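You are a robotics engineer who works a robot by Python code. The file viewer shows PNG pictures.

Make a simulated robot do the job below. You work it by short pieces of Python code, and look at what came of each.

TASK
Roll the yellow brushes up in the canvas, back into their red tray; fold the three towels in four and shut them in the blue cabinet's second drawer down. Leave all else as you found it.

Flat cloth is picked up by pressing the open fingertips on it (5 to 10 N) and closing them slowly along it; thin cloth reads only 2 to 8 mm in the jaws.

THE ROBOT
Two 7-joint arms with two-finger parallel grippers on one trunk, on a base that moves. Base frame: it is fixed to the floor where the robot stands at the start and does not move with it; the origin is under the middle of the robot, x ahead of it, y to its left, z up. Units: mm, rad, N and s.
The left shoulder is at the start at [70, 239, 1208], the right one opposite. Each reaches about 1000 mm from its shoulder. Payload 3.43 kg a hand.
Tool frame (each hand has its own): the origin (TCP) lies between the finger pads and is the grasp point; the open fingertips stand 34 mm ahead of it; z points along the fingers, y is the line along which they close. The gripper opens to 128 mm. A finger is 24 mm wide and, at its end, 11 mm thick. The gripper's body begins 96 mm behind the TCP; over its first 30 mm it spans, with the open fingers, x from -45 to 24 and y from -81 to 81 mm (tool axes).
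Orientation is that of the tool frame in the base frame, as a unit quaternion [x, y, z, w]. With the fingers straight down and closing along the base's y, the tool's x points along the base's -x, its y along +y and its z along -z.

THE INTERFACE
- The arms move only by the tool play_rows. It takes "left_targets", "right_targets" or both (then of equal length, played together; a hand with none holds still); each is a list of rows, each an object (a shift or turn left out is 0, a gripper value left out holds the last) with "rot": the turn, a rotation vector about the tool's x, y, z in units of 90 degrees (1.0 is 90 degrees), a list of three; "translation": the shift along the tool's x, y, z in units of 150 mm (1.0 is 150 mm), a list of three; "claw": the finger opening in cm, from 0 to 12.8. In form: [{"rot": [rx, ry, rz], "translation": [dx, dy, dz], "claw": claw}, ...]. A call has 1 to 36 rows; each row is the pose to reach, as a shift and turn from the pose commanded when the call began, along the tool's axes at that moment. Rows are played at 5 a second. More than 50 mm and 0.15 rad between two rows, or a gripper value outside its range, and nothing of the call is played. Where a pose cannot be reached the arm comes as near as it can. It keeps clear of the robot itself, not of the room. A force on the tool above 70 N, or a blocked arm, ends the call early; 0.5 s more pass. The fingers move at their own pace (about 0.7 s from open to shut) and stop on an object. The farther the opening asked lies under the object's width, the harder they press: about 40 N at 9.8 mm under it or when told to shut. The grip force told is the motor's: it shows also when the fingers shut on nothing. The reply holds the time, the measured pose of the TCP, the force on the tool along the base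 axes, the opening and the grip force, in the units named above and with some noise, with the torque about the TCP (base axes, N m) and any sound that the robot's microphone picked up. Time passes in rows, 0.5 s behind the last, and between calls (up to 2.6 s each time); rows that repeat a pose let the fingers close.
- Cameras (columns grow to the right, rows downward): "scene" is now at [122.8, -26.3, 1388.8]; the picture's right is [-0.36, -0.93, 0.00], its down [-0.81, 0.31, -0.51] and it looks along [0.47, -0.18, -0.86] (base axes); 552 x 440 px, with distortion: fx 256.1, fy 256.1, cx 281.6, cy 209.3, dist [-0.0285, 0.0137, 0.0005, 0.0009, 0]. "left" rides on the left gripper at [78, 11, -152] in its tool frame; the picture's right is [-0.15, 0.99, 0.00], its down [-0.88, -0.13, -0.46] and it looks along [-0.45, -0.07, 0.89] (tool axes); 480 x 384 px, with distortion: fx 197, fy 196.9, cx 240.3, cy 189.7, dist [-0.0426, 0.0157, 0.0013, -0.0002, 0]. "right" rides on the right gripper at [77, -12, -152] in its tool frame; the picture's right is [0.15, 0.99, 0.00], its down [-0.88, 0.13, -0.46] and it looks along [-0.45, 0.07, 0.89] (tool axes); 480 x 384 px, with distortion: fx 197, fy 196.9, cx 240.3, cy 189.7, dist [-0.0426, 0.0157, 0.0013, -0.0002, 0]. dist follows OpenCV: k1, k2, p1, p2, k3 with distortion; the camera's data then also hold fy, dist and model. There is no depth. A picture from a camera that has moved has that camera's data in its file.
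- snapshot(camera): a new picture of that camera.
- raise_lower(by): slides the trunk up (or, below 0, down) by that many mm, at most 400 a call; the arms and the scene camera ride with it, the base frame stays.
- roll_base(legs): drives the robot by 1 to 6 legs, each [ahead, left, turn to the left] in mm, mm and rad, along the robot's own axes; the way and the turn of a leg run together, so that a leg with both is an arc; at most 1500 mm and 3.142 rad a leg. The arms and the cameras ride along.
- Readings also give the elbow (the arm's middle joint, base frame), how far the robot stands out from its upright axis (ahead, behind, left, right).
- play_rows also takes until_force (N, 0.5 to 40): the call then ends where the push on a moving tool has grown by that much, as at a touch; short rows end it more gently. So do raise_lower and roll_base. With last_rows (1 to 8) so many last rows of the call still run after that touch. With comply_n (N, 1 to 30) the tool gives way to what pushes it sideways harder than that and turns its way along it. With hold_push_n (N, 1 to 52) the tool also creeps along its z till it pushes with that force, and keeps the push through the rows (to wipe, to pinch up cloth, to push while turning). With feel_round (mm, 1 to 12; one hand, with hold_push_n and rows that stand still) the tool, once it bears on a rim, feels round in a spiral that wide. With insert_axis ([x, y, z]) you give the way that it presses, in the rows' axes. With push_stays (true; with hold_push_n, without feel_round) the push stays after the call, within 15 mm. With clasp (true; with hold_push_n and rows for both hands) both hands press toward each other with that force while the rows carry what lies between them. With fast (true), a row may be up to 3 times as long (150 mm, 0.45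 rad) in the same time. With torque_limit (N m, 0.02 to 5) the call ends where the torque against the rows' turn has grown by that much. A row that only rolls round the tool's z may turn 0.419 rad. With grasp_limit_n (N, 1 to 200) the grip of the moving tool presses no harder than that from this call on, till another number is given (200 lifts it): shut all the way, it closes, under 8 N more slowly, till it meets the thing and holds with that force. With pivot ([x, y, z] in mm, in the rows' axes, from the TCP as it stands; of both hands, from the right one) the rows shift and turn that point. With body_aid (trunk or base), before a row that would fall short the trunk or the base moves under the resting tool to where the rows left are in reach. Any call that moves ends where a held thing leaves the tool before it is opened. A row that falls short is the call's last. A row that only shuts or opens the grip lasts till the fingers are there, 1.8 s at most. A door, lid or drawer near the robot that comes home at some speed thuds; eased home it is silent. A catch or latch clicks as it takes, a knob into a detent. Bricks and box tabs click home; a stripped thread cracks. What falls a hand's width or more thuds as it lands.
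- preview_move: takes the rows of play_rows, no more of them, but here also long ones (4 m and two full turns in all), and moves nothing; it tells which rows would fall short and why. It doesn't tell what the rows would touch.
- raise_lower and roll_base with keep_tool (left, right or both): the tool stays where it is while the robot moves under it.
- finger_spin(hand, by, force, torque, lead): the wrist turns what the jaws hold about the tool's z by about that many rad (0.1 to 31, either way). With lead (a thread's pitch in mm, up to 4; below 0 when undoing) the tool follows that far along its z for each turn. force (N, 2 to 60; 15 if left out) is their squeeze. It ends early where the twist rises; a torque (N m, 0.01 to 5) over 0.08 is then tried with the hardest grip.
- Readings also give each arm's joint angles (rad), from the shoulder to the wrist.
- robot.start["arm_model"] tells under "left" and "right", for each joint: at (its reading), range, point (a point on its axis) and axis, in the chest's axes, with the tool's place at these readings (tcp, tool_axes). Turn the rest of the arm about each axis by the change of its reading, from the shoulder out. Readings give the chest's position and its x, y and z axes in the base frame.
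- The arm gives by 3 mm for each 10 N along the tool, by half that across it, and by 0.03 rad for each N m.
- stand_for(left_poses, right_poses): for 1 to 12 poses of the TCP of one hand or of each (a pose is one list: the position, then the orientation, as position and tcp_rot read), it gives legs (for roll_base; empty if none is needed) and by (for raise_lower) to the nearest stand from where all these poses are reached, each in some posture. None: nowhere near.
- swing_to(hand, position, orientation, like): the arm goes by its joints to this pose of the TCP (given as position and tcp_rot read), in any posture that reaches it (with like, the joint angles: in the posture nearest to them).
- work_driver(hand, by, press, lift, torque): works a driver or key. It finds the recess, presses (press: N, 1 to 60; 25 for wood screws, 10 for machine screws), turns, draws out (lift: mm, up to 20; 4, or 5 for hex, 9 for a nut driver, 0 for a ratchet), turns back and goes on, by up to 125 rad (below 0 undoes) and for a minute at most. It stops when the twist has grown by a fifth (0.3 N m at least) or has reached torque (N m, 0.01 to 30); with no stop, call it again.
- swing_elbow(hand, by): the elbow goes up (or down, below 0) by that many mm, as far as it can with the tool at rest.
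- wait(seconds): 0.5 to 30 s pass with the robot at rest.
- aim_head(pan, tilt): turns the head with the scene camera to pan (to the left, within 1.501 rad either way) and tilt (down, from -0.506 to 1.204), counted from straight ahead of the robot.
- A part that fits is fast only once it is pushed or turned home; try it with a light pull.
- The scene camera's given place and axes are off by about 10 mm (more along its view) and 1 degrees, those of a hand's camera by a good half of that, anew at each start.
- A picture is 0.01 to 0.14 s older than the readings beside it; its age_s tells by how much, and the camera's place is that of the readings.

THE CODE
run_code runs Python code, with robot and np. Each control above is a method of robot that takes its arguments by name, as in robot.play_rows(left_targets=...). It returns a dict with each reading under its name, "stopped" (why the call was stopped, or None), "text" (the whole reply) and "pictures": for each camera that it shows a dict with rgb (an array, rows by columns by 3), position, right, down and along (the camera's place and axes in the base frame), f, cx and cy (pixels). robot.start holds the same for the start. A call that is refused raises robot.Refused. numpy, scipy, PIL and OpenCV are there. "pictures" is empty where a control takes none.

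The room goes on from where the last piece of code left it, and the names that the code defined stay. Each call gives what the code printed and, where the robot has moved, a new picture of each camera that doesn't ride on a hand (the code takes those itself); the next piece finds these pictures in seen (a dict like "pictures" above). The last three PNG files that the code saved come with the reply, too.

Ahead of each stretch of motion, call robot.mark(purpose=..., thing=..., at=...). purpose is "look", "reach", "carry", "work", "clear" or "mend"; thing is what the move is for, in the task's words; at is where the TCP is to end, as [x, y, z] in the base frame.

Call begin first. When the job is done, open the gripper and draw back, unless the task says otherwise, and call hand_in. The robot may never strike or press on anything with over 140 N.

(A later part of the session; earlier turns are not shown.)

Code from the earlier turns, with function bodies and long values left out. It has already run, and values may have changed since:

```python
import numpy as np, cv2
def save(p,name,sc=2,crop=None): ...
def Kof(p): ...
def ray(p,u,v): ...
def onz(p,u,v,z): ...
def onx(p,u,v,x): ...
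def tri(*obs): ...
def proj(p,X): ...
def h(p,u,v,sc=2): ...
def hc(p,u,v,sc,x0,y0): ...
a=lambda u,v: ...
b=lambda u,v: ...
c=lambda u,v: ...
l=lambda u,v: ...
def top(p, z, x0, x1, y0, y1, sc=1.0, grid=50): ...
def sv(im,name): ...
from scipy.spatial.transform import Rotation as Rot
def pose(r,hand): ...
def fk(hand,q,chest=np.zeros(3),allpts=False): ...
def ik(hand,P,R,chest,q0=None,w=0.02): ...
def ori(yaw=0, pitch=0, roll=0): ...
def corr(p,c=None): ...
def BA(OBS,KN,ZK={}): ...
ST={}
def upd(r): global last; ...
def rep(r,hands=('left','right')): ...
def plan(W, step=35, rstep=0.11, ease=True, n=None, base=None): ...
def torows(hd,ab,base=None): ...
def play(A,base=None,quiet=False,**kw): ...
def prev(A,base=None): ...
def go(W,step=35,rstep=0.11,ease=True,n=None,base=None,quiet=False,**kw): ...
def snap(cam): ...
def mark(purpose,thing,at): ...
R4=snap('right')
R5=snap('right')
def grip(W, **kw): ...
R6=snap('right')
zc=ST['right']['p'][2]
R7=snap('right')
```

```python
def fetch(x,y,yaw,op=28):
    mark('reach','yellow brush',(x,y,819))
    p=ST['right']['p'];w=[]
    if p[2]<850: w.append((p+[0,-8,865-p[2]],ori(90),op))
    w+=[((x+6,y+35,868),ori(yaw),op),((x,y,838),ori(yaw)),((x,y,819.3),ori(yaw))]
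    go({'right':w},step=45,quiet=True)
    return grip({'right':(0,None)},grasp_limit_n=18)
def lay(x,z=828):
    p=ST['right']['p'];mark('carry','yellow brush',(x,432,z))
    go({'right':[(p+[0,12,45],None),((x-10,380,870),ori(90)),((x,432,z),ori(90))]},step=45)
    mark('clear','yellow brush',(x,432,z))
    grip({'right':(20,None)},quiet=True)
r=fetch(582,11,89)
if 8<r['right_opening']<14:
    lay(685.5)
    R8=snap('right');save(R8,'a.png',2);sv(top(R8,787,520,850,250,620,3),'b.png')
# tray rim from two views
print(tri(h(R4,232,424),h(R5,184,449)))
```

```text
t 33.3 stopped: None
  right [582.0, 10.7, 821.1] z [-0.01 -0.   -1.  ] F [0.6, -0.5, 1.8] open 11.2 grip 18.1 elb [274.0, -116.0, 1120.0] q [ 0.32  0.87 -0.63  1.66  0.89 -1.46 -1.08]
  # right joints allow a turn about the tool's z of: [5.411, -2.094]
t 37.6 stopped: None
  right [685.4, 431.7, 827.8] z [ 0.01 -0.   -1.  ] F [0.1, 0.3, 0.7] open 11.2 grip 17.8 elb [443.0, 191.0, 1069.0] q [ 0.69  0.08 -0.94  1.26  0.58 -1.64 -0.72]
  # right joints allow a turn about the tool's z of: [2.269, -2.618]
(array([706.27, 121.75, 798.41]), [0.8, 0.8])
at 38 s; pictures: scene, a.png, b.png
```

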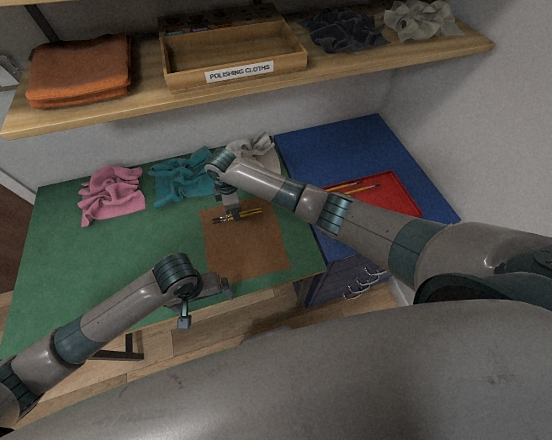

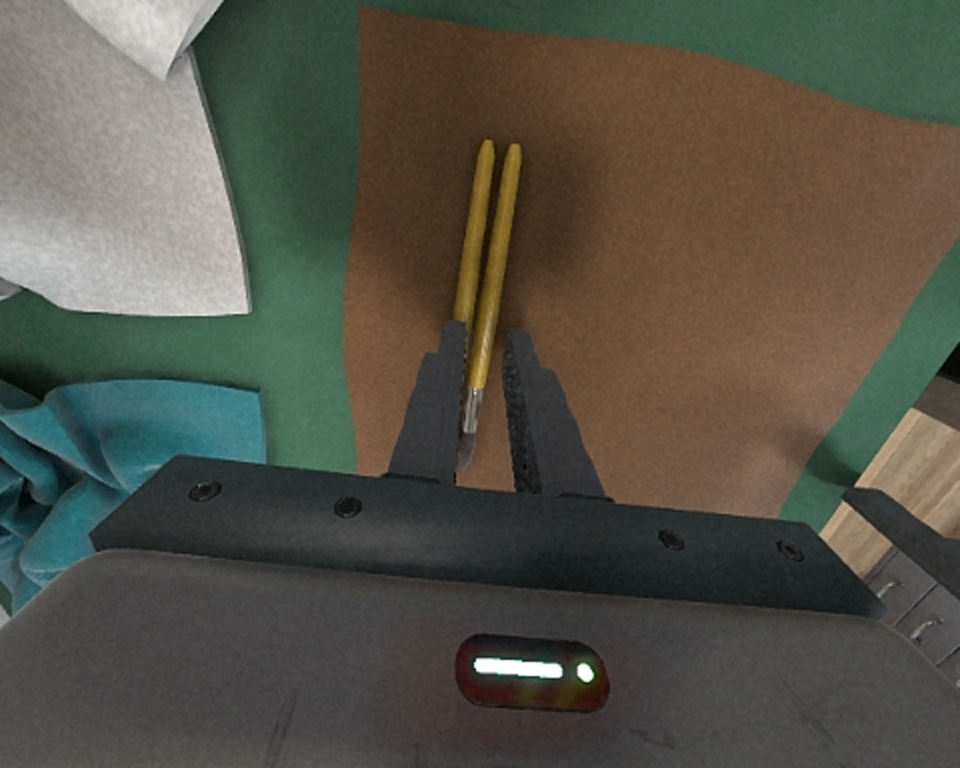

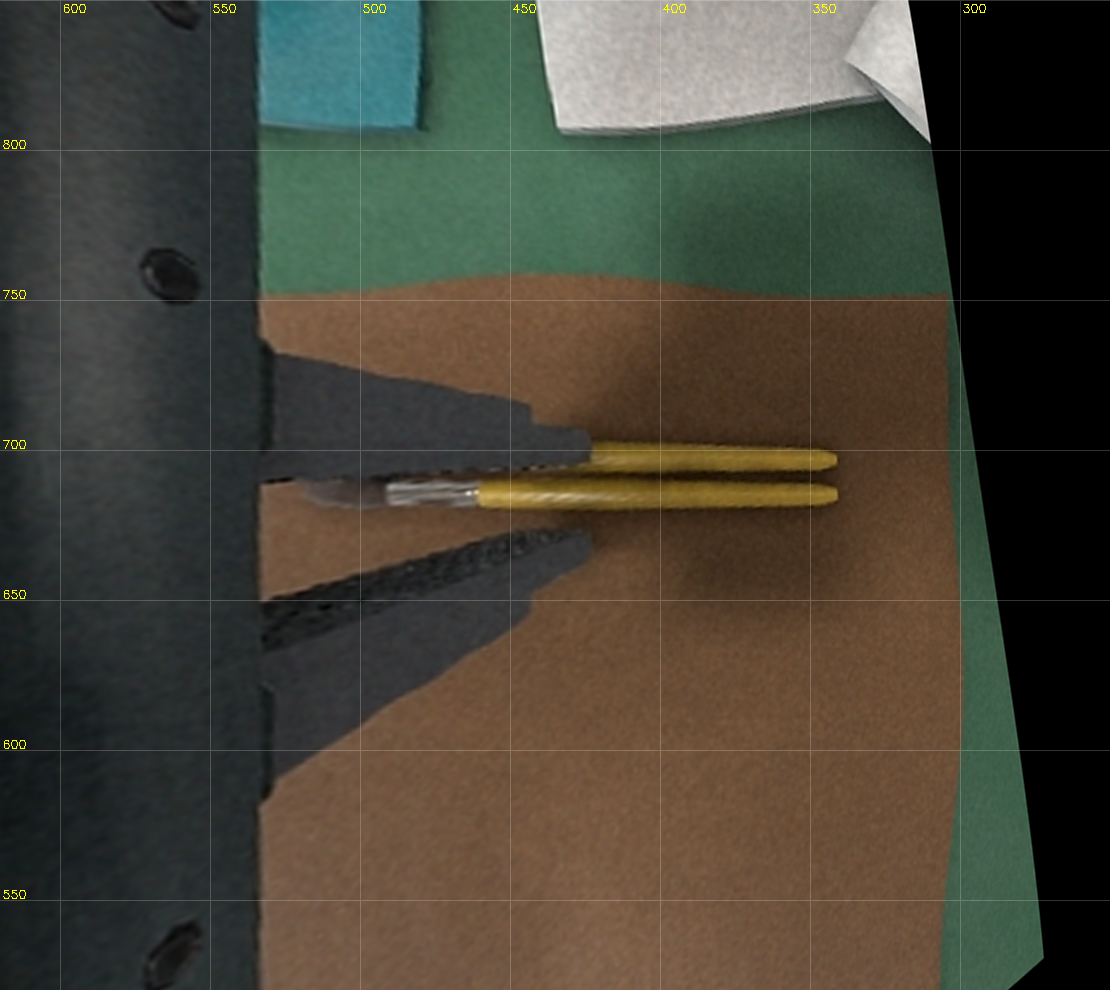

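```python
def play(A,base=None,quiet=False,track=True,**kw):
    r=robot.play_rows(**{hd+'_targets':torows(hd,ab,base) for hd,ab in A.items()},**kw);old={k:dict(v) for k,v in ST.items()};upd(r)
    for hd in ST:
        ST[hd]['pm']=ST[hd]['p'].copy()
        if not track or r['stopped'] or 'hold_push_n' in kw or 'comply_n' in kw or 'body_aid' in kw: continue
        p,R=(A[hd][-1][0],A[hd][-1][1]) if hd in A else (old[hd]['p'],old[hd]['R'])
        if np.linalg.norm(p-ST[hd]['p'])<5 and Rot.from_matrix(R.T@ST[hd]['R']).magnitude()<0.04:
            ST[hd]['p']=p+0.25*(ST[hd]['p']-p);ST[hd]['R']=R@Rot.from_rotvec(0.25*Rot.from_matrix(R.T@ST[hd]['R']).as_rotvec()).as_matrix()
    if not quiet or r['stopped']: rep(r,list(A))
    return r
r=fetch(669.5,-40,90.6,24)
R9=snap('right');save(R9,'c.png',2)
if 8<r['right_opening']<14:
    lay(672.5)
    R8=snap('right');save(R8,'a.png',2)
sv(top(R9,789.5,620,780,-120,160,4),'b.png')
```

```text
t 43.5 stopped: None
  right [671.1, -39.8, 818.1] z [-0.  0. -1.] F [0.2, 0.6, 2.0] open 11.2 grip 15.2 elb [341.0, -89.0, 1126.0] q [ 0.53  0.78 -0.66  1.28  0.93 -1.42 -1.36]
  # right joints allow a turn about the tool's z of: [5.585, -1.745]
t 47.9 stopped: None
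  right [671.8, 432.6, 827.8] z [ 0.  0. -1.] F [0.2, -0.1, 0.4] open 11.2 grip 15.1 elb [436.0, 185.0, 1063.0] q [ 0.67  0.09 -0.95  1.31  0.58 -1.66 -0.71]
  # right joints allow a turn about the tool's z of: [2.094, -2.618]
at 49 s; pictures: scene, c.png, a.png, b.png
```

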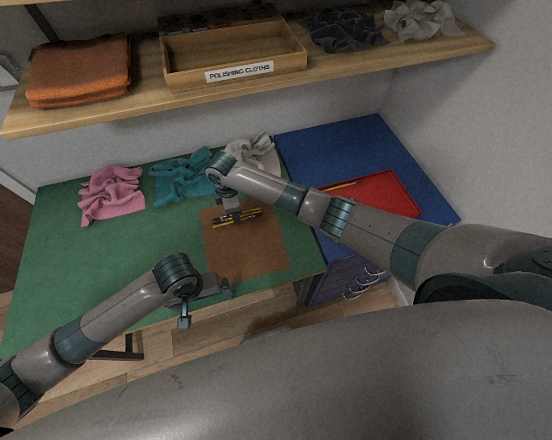

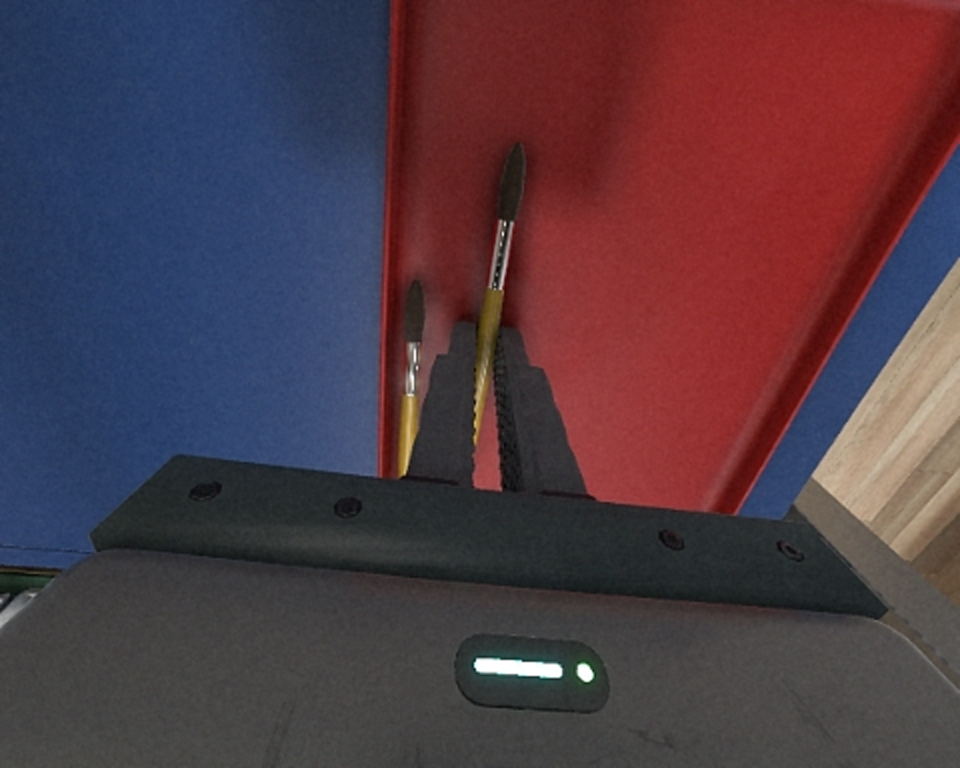

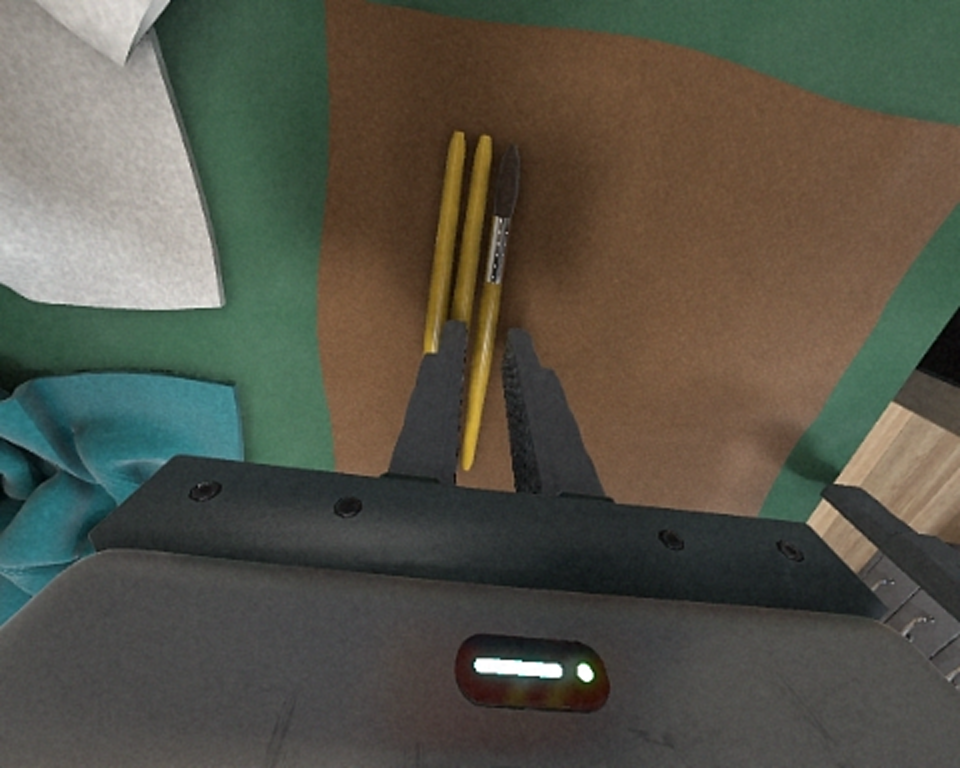

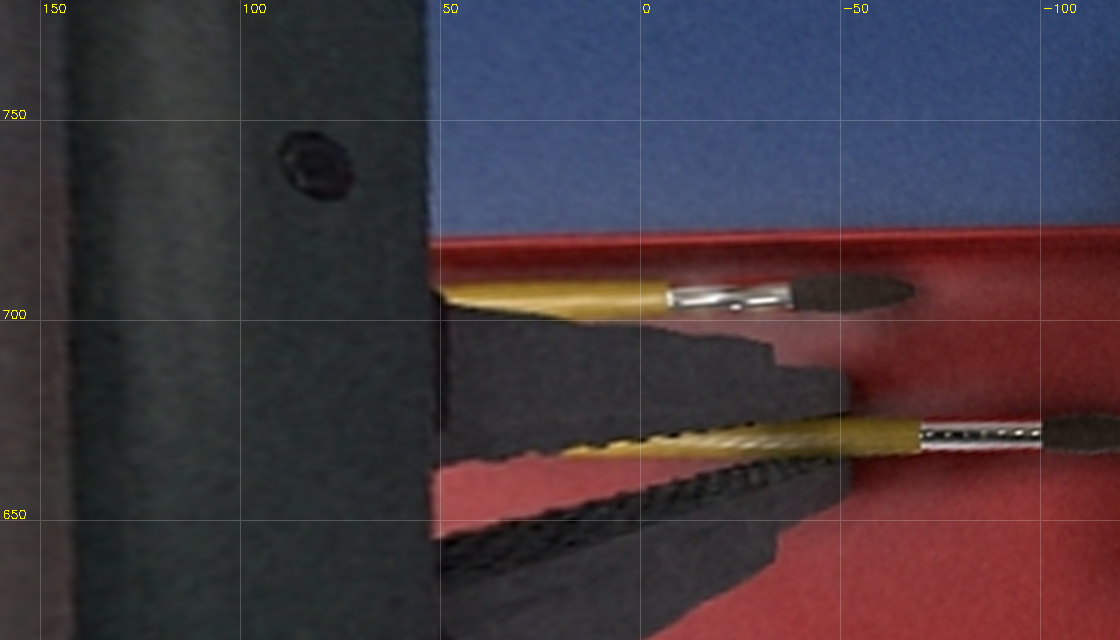

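```python
mark('reach','yellow brush',(692,24,829))
p=ST['right']['p']
go({'right':[(p+[0,-8,40],ori(90),24),((692,60,868),ori(90.6),24),((692,24,838),ori(90.6))]},step=45)
R9=snap('right');save(R9,'a.png',2);sv(top(R9,789.5,620,780,-120,160,4),'b.png')
```

```text
t 52.3 stopped: None
  right [691.0, 23.5, 837.0] z [-0.  0. -1.] F [0.2, 0.5, 1.0] open 24.1 grip 0.1 elb [364.0, -64.0, 1118.0] q [ 0.58  0.71 -0.69  1.35  0.88 -1.5  -1.23]
  # right joints allow a turn about the tool's z of: [5.585, -1.92]
at 52 s; pictures: scene, a.png, b.png
```

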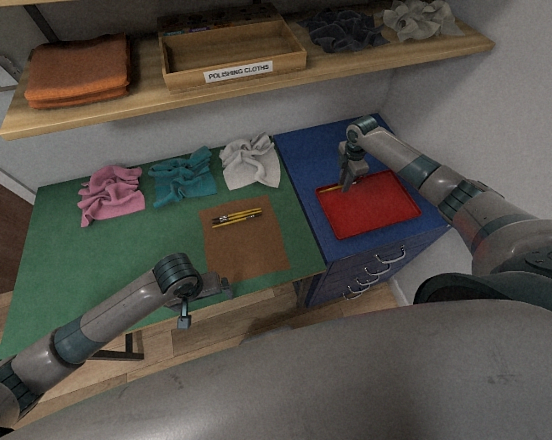

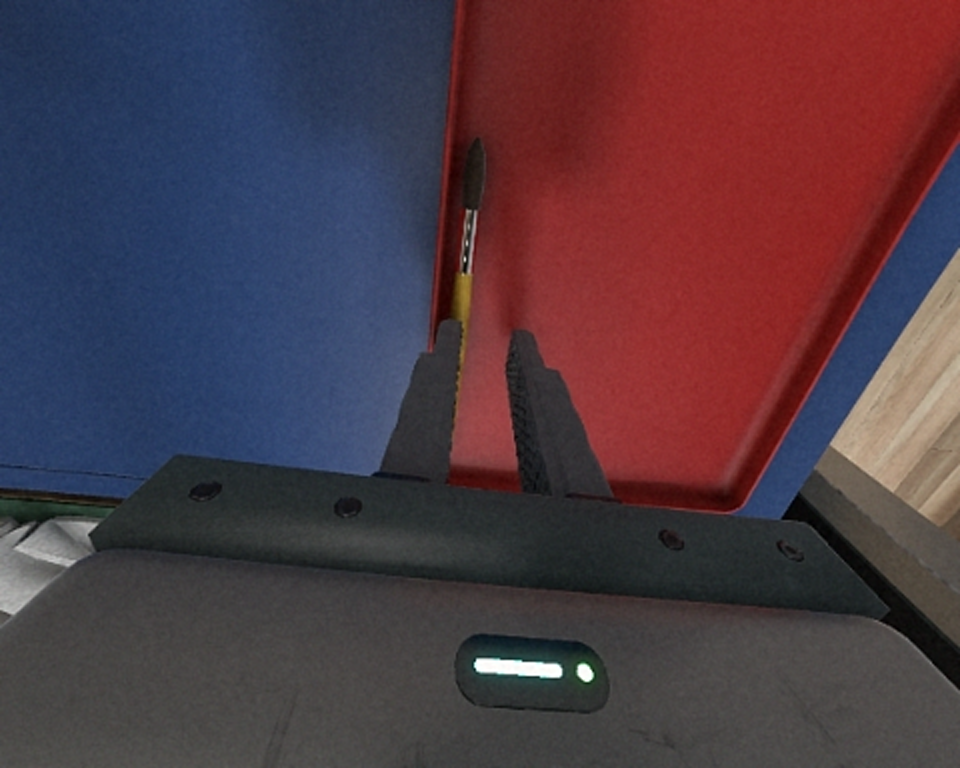

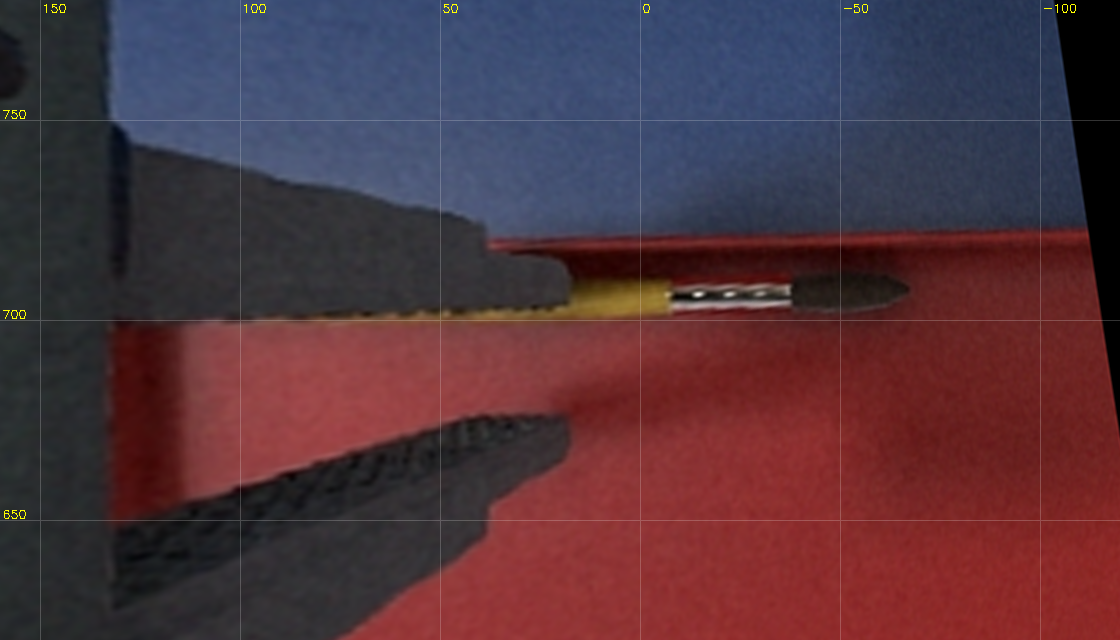

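```python
mark('work','yellow brush',(675,24,829))
p=ST['right']['p'].copy();R=ST['right']['R']
r=go({'right':[((692,24,822),R)]},n=7,ease=False,until_force=3)
p=ST['right']['p'].copy();R=ST['right']['R']
if r['stopped'] and p[2]>826:
    r=play({'right':[(p+[-d,0,-0.5],R,None) for d in(3,7,11,15,17)]})
R9=snap('right');save(R9,'a.png',2);sv(top(R9,789.5,620,780,-120,160,4),'b.png')
```

```text
t 54.2 stopped: stopped in row 7 (right hand): the force on the tool changed by as much as was asked; the commanded pose now lies on the row's line, as far along as the tool got
  right [692.0, 24.5, 828.8] z [ 0. -0. -1.] F [0.1, -0.4, 1.8] open 24.1 grip 0.1 elb [365.0, -61.0, 1115.0] q [ 0.58  0.7  -0.7   1.32  0.87 -1.49 -1.24]
  # right joints allow a turn about the tool's z of: [5.585, -1.92]
  # stopped in row 7 (right hand): the force on the tool changed by as much as was asked; the commanded pose now lies on the row's line, as far along as the tool got
t 55.5 stopped: None
  right [675.1, 24.4, 828.7] z [ 0.  0. -1.] F [0.6, 0.5, 0.7] open 24.1 grip 0.1 elb [351.0, -71.0, 1114.0] q [ 0.54  0.73 -0.69  1.39  0.88 -1.49 -1.22]
  # right joints allow a turn about the tool's z of: [5.585, -1.92]
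at 55 s; pictures: scene, a.png, b.png
```

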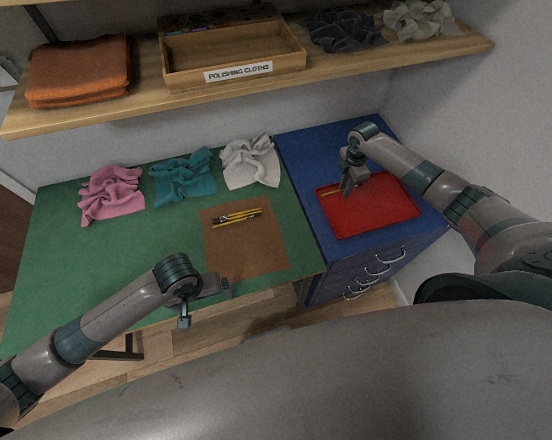

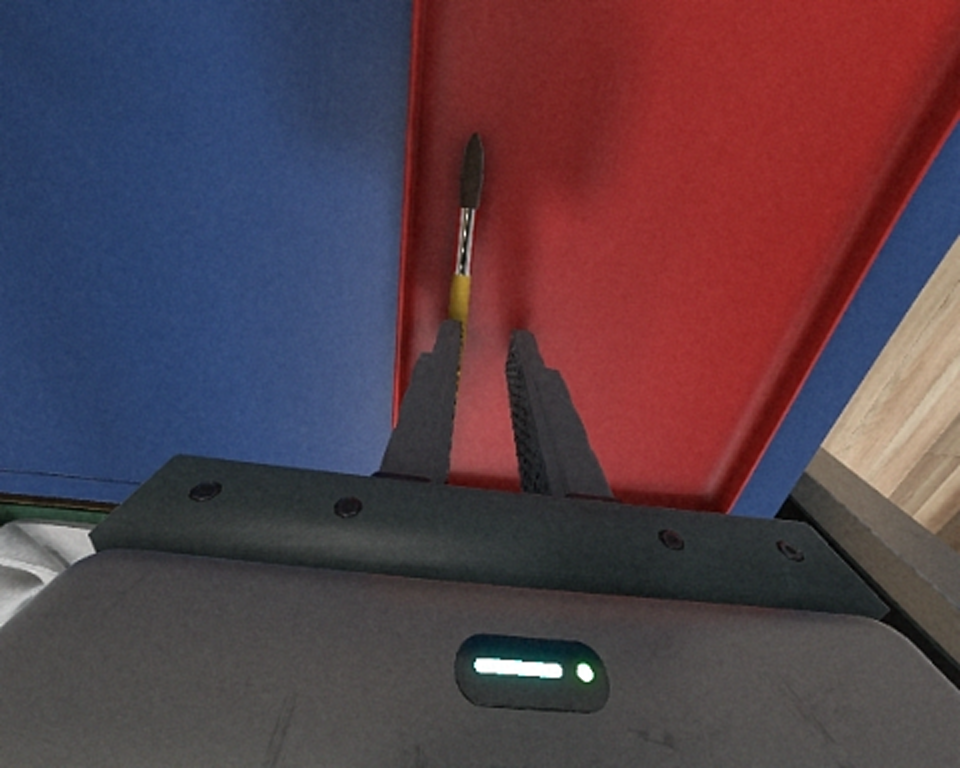

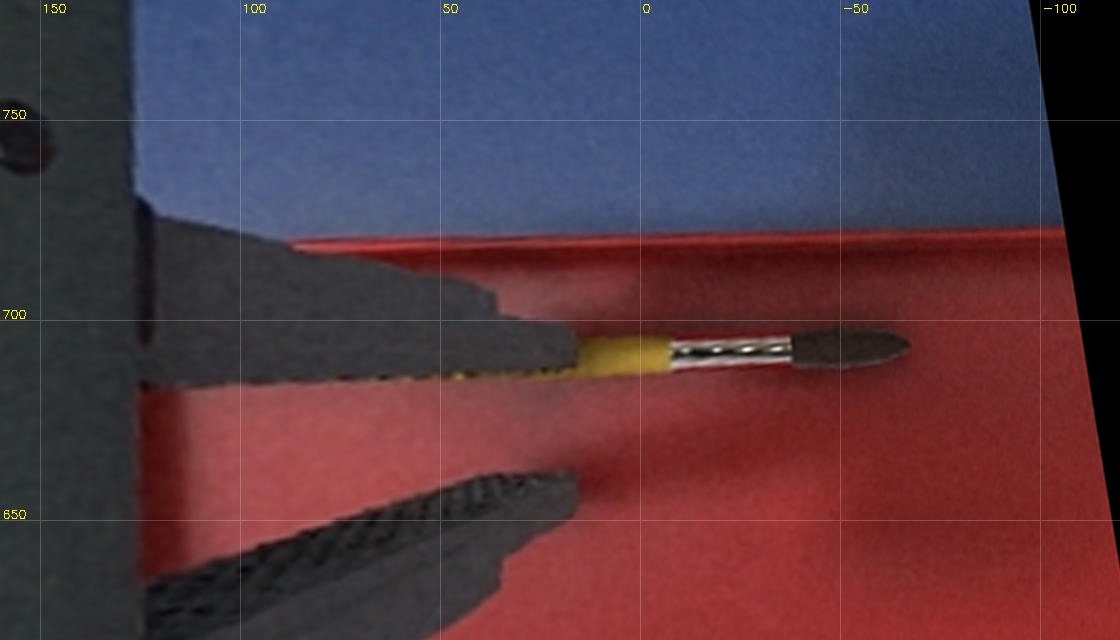

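```python
mark('reach','yellow brush',(690,24,819))
go({'right':[((677,24,834),None),((689,24,834),ori(91.5)),((690,24,819.5),None)]},step=10,quiet=True)
r=grip({'right':(0,None)},grasp_limit_n=18)
if 8<r['right_opening']<14:
    lay(659.5)
    R8=snap('right');save(R8,'a.png',2);sv(top(R8,787,520,850,250,620,3),'b.png')
```

```text
t 58.1 stopped: None
  right [689.9, 24.2, 819.2] z [ 0.  0. -1.] F [-0.4, -0.3, 1.2] open 10.9 grip 16.6 elb [363.0, -60.0, 1113.0] q [ 0.57  0.69 -0.7   1.31  0.87 -1.46 -1.27]
  # right joints allow a turn about the tool's z of: [5.585, -1.92]
t 62.0 stopped: None
  right [659.1, 432.2, 827.4] z [-0. -0. -1.] F [-0.2, -0.1, 0.4] open 10.9 grip 16.8 elb [432.0, 179.0, 1059.0] q [ 0.66  0.11 -0.96  1.35  0.58 -1.67 -0.68]
  # right joints allow a turn about the tool's z of: [2.094, -2.618]
at 63 s; pictures: scene, a.png, b.png
```

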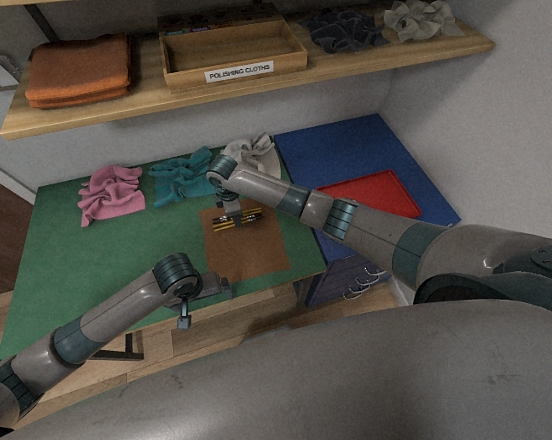

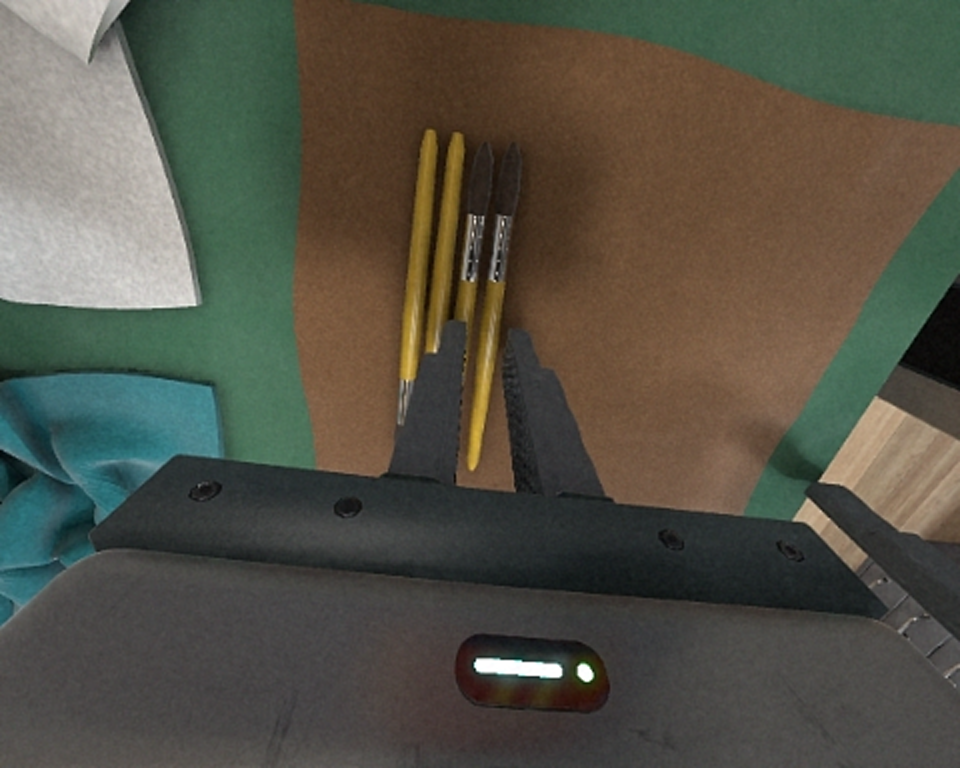

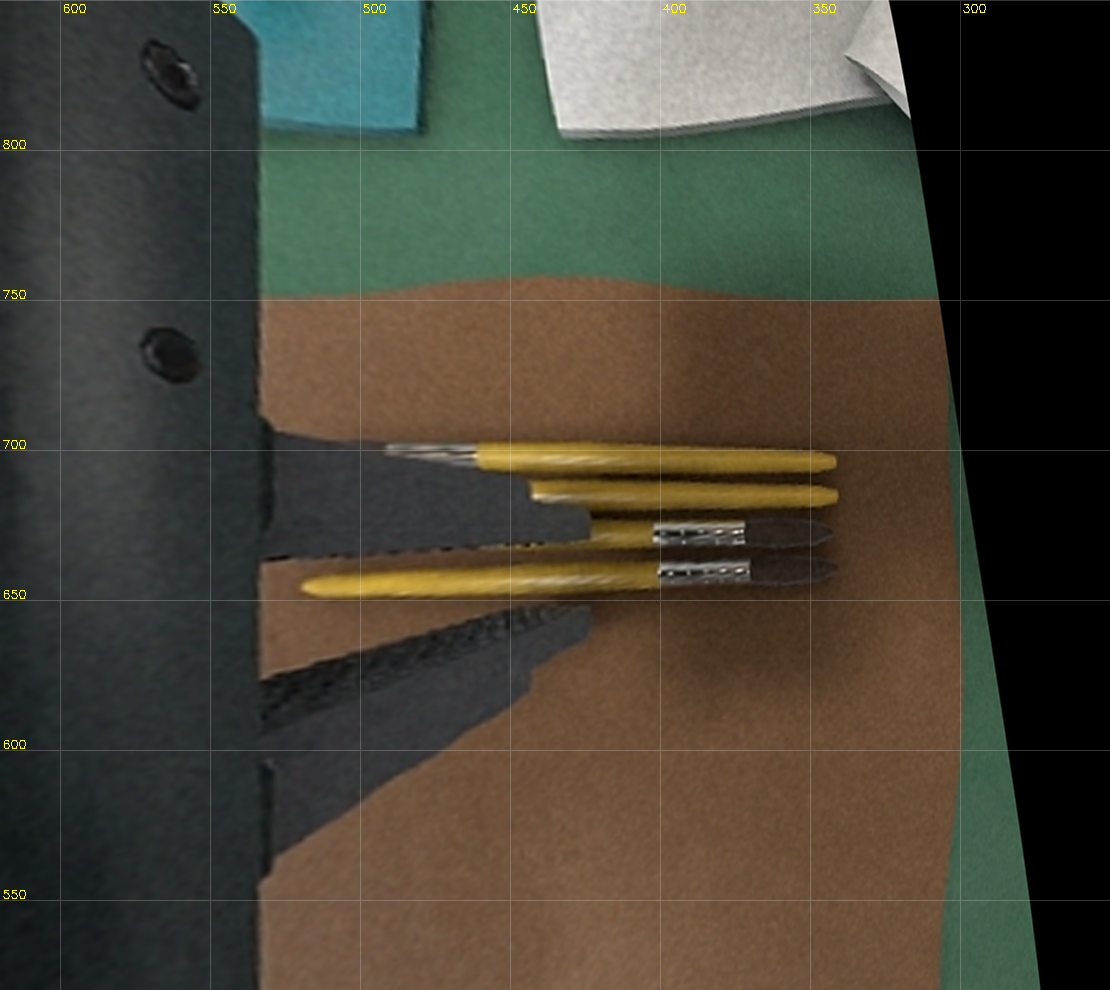

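```python
mark('reach','canvas',(738,362,818))
pr=ST['right']['p']
A=plan({'right':[(pr+[4,-6,28],None,24),((715,372,858),ori(90),37),((738,362,822),ori(90))],
        'left':[((470,565,868),ori(-15),110),((700,510,865),ori(-85),37),((738,498,822),ori(-90))]},step=40)
prev(A)
r=play(A)
RA=snap('right');LA=snap('left');save(RA,'a.png',2);save(LA,'b.png',2)
sv(np.hstack([top(LA,782,600,830,400,620,3),top(RA,782,600,830,240,460,3)]),'c.png')
```

```text
19 rows: every row is in reach
t 67.7 stopped: None
  right [737.7, 361.3, 821.7] z [ 0.   -0.01 -1.  ] F [-0.2, 0.2, 0.2] open 37.1 grip 0.0 elb [463.0, 161.0, 1091.0] q [ 0.76  0.15 -0.92  1.12  0.65 -1.56 -0.87]
  left [737.1, 497.7, 822.7] z [ 0.01  0.   -1.  ] F [-0.1, 0.2, -0.1] open 36.4 grip 0.0 elb [506.0, 733.0, 1150.0] q [ 0.96  0.2  -1.37  1.1   1.   -1.36 -0.67]
  # left joints allow a turn about the tool's z of: [2.269, -4.363]
  # right joints allow a turn about the tool's z of: [3.491, -2.269]
at 68 s; pictures: scene, a.png, b.png, c.png
```

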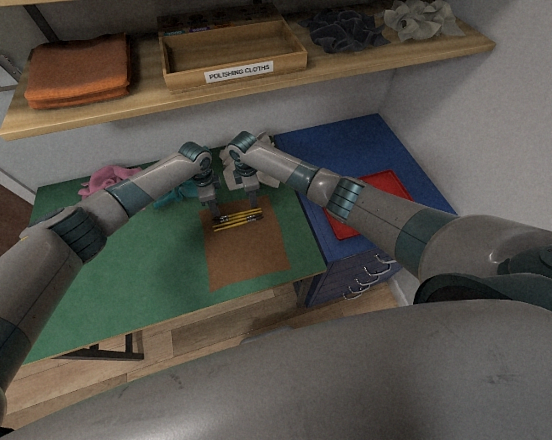

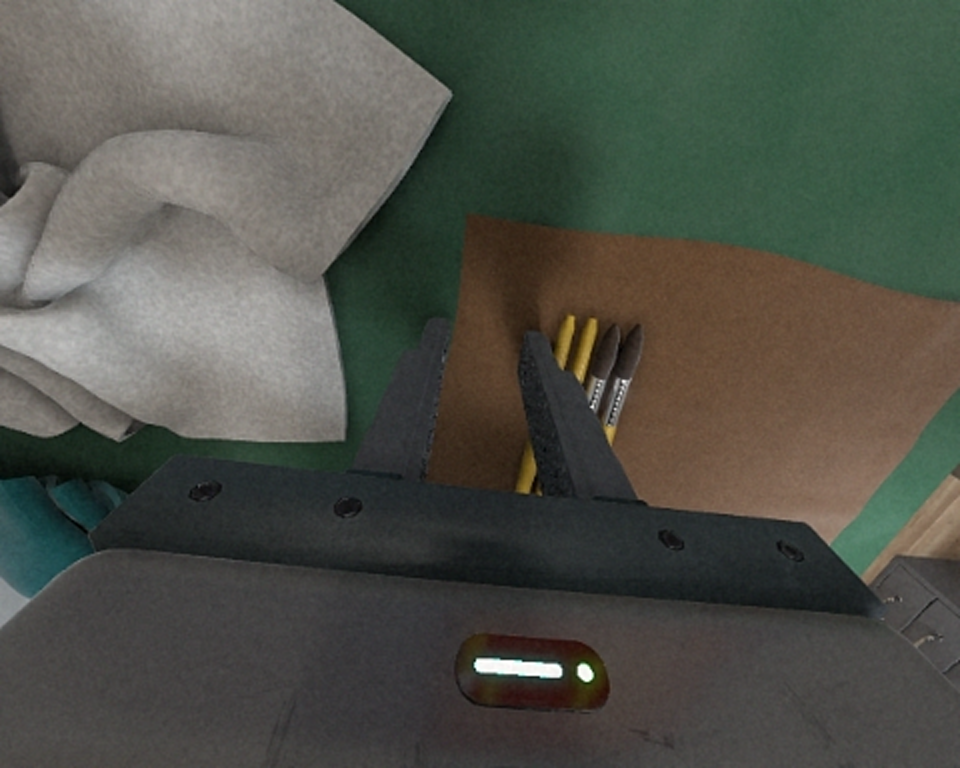

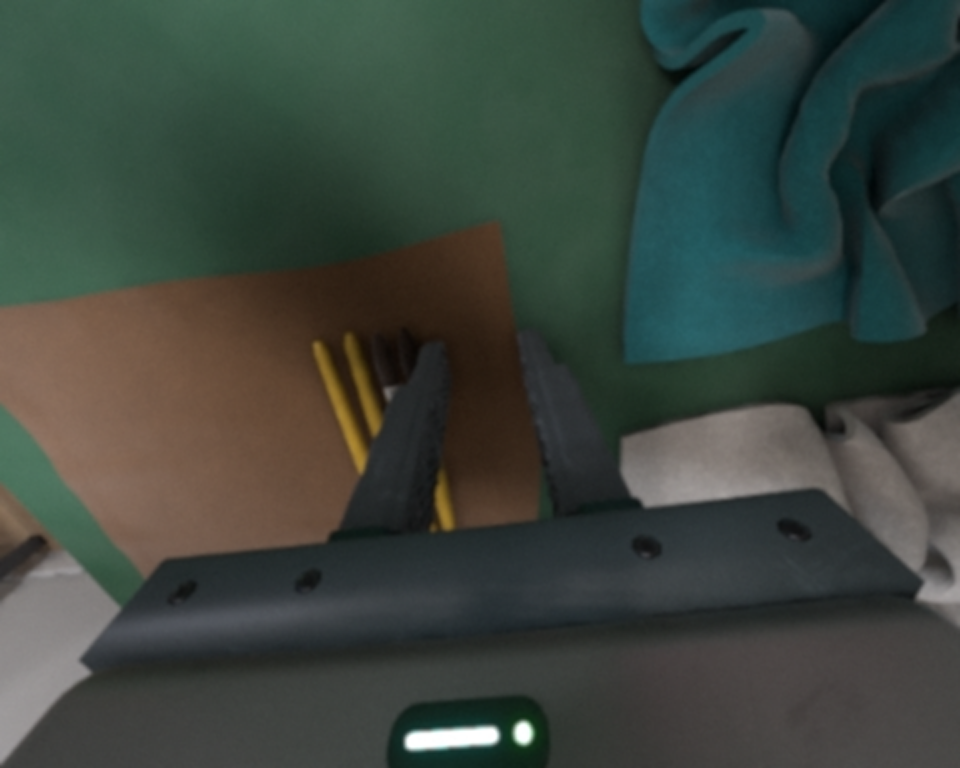

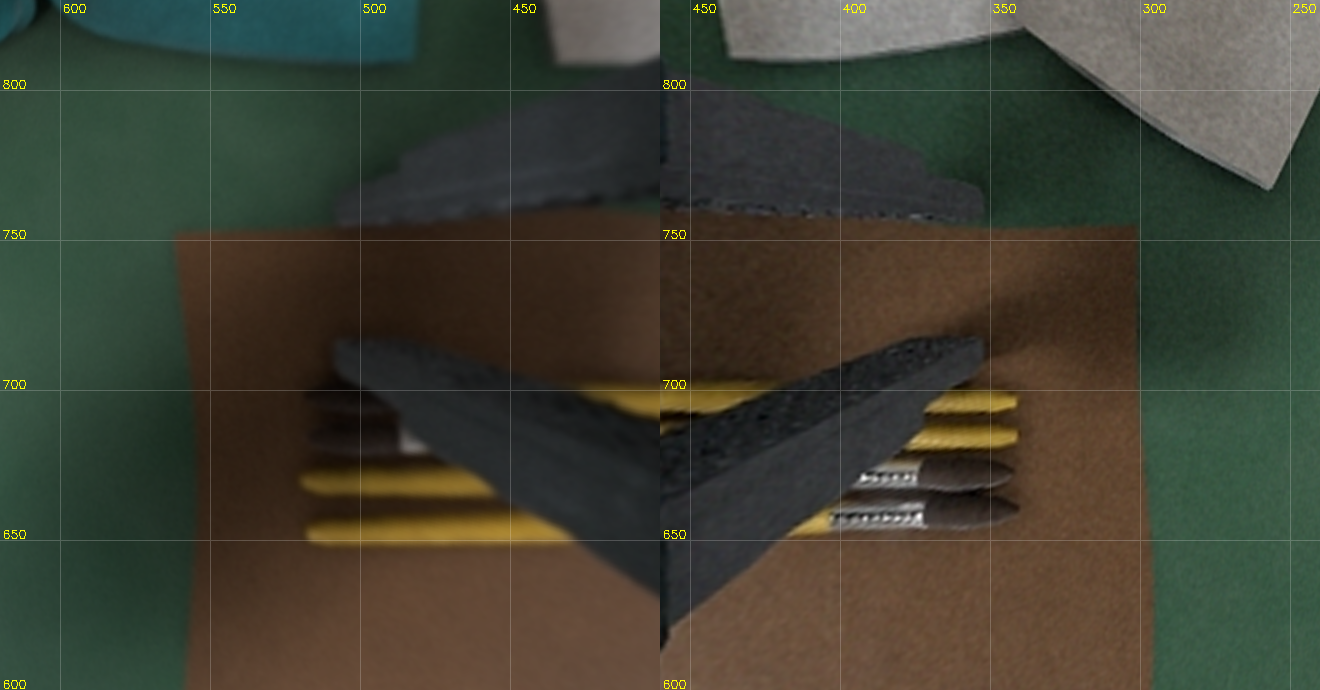

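```python
def pinch(hands,down,force=7,stepo=4.5,hold=3,shift=None,**kw):
    o0=max(ST[hd]['o'] for hd in hands);n=int(np.ceil(o0/stepo));A={}
    for hd in hands:
        p=ST[hd]['p'];R=ST[hd]['R'];z=R[:,2];d=down[hd] if isinstance(down,dict) else down
        sh=np.zeros(3) if shift is None or hd not in shift else np.array(shift[hd],float)
        rows=[(p+z*d*0.7,R,None)]+[(p+z*d,R,None)]*hold
        rows+=[(p+z*d+sh*i/n,R,ST[hd]['o']*(1-i/n)) for i in range(1,n+1)]+[(p+z*d+sh,R,0)]
        A[hd]=rows
    return play(A,hold_push_n=force,grasp_limit_n=200,**kw)
mark('work','canvas',(738,362,814))
r=pinch(['right','left'],6.5)
RA=snap('right');LA=snap('left');save(RA,'a.png',2);save(LA,'b.png',2)
```

```text
t 72.5 stopped: None
  right [738.2, 361.7, 815.2] z [-0.  0. -1.] F [-0.8, 0.4, 7.5] open 2.0 grip 40.5 elb [463.0, 164.0, 1090.0] q [ 0.75  0.14 -0.91  1.09  0.65 -1.54 -0.89]
  left [738.1, 497.9, 815.3] z [ 0.01 -0.01 -1.  ] F [1.1, -0.4, 6.1] open 6.1 grip 26.8 elb [504.0, 730.1, 1146.0] q [ 0.95  0.2  -1.37  1.07  1.   -1.33 -0.7 ]
  # left joints allow a turn about the tool's z of: [2.269, -4.363]
  # right joints allow a turn about the tool's z of: [3.491, -2.269]
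at 72 s; pictures: scene, a.png, b.png
```

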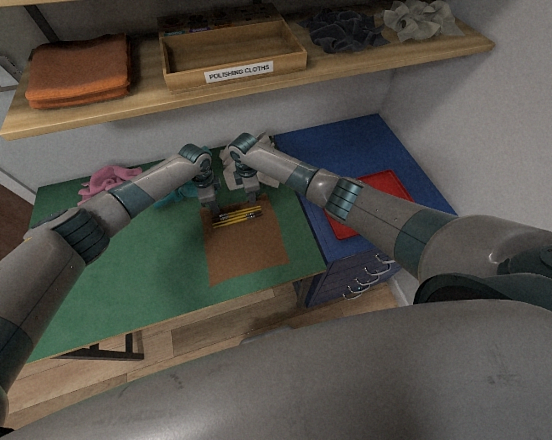

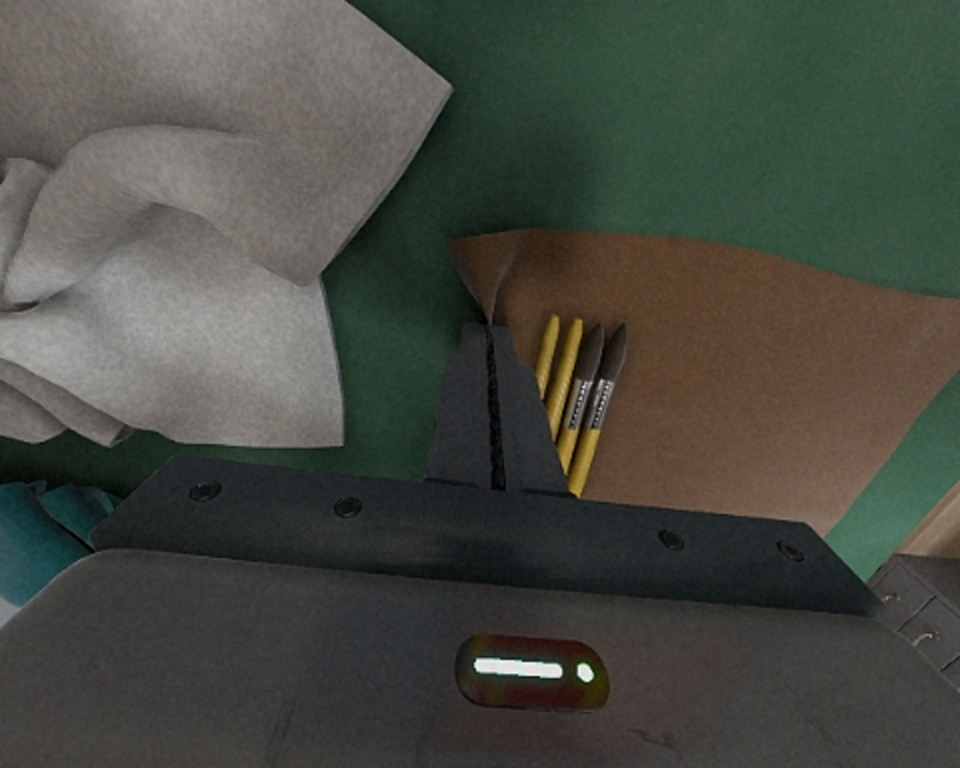

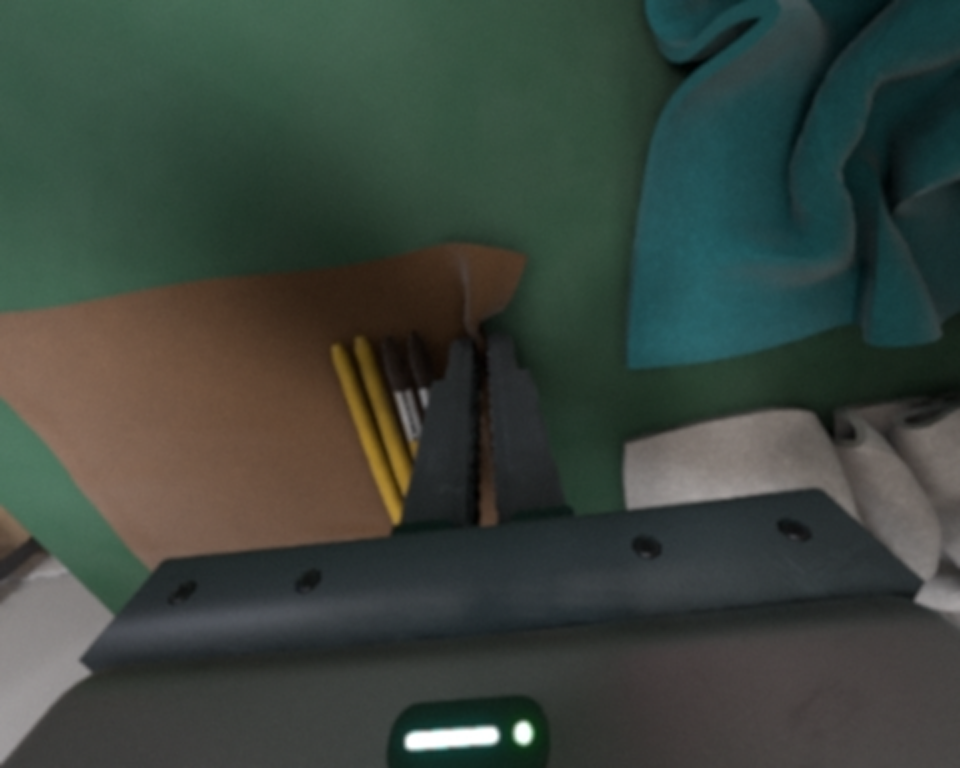

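```python
YR,YL=362,498
def both(wps,**kw):
    # wps: (x, tip height over 781, pitch, claw); the fingertips' middle is the point given
    W={}
    for hd,y,yaw in(('right',YR,90),('left',YL,-90)):
        W[hd]=[]
        for x,hh,pt,c in wps:
            R=ori(yaw,pt);W[hd].append((np.array([x,y,781+hh])-34*R[:,2],R,c))
    return go(W,**kw)
mark('work','canvas',(660,362,855))
r=both([(730,18,0,None),(700,40,5,None),(668,42,10,None)],step=12)
RA=snap('right');LA=snap('left');save(RA,'a.png',2);save(LA,'b.png',2);save(snap('scene'),'c.png',6,(170,150,320,300))
```

```text
t 75.1 stopped: None
  right [661.4, 362.1, 853.0] z [ 0.17 -0.01 -0.99] F [-0.1, -0.2, 0.3] open 2.0 grip 39.7 elb [406.0, 102.0, 1052.0] q [ 0.59  0.29 -0.95  1.64  0.5  -1.66 -0.64]
  left [662.2, 497.9, 853.3] z [ 0.16  0.   -0.99] F [0.4, -0.2, -0.6] open 2.0 grip 10.6 elb [476.0, 800.0, 1133.0] q [ 0.89  0.36 -1.41  1.61  0.78 -1.44 -0.34]
  # left joints allow a turn about the tool's z of: [3.142, -4.014]
  # right joints allow a turn about the tool's z of: [2.269, -3.142]
at 77 s; pictures: scene, a.png, b.png, c.png
```

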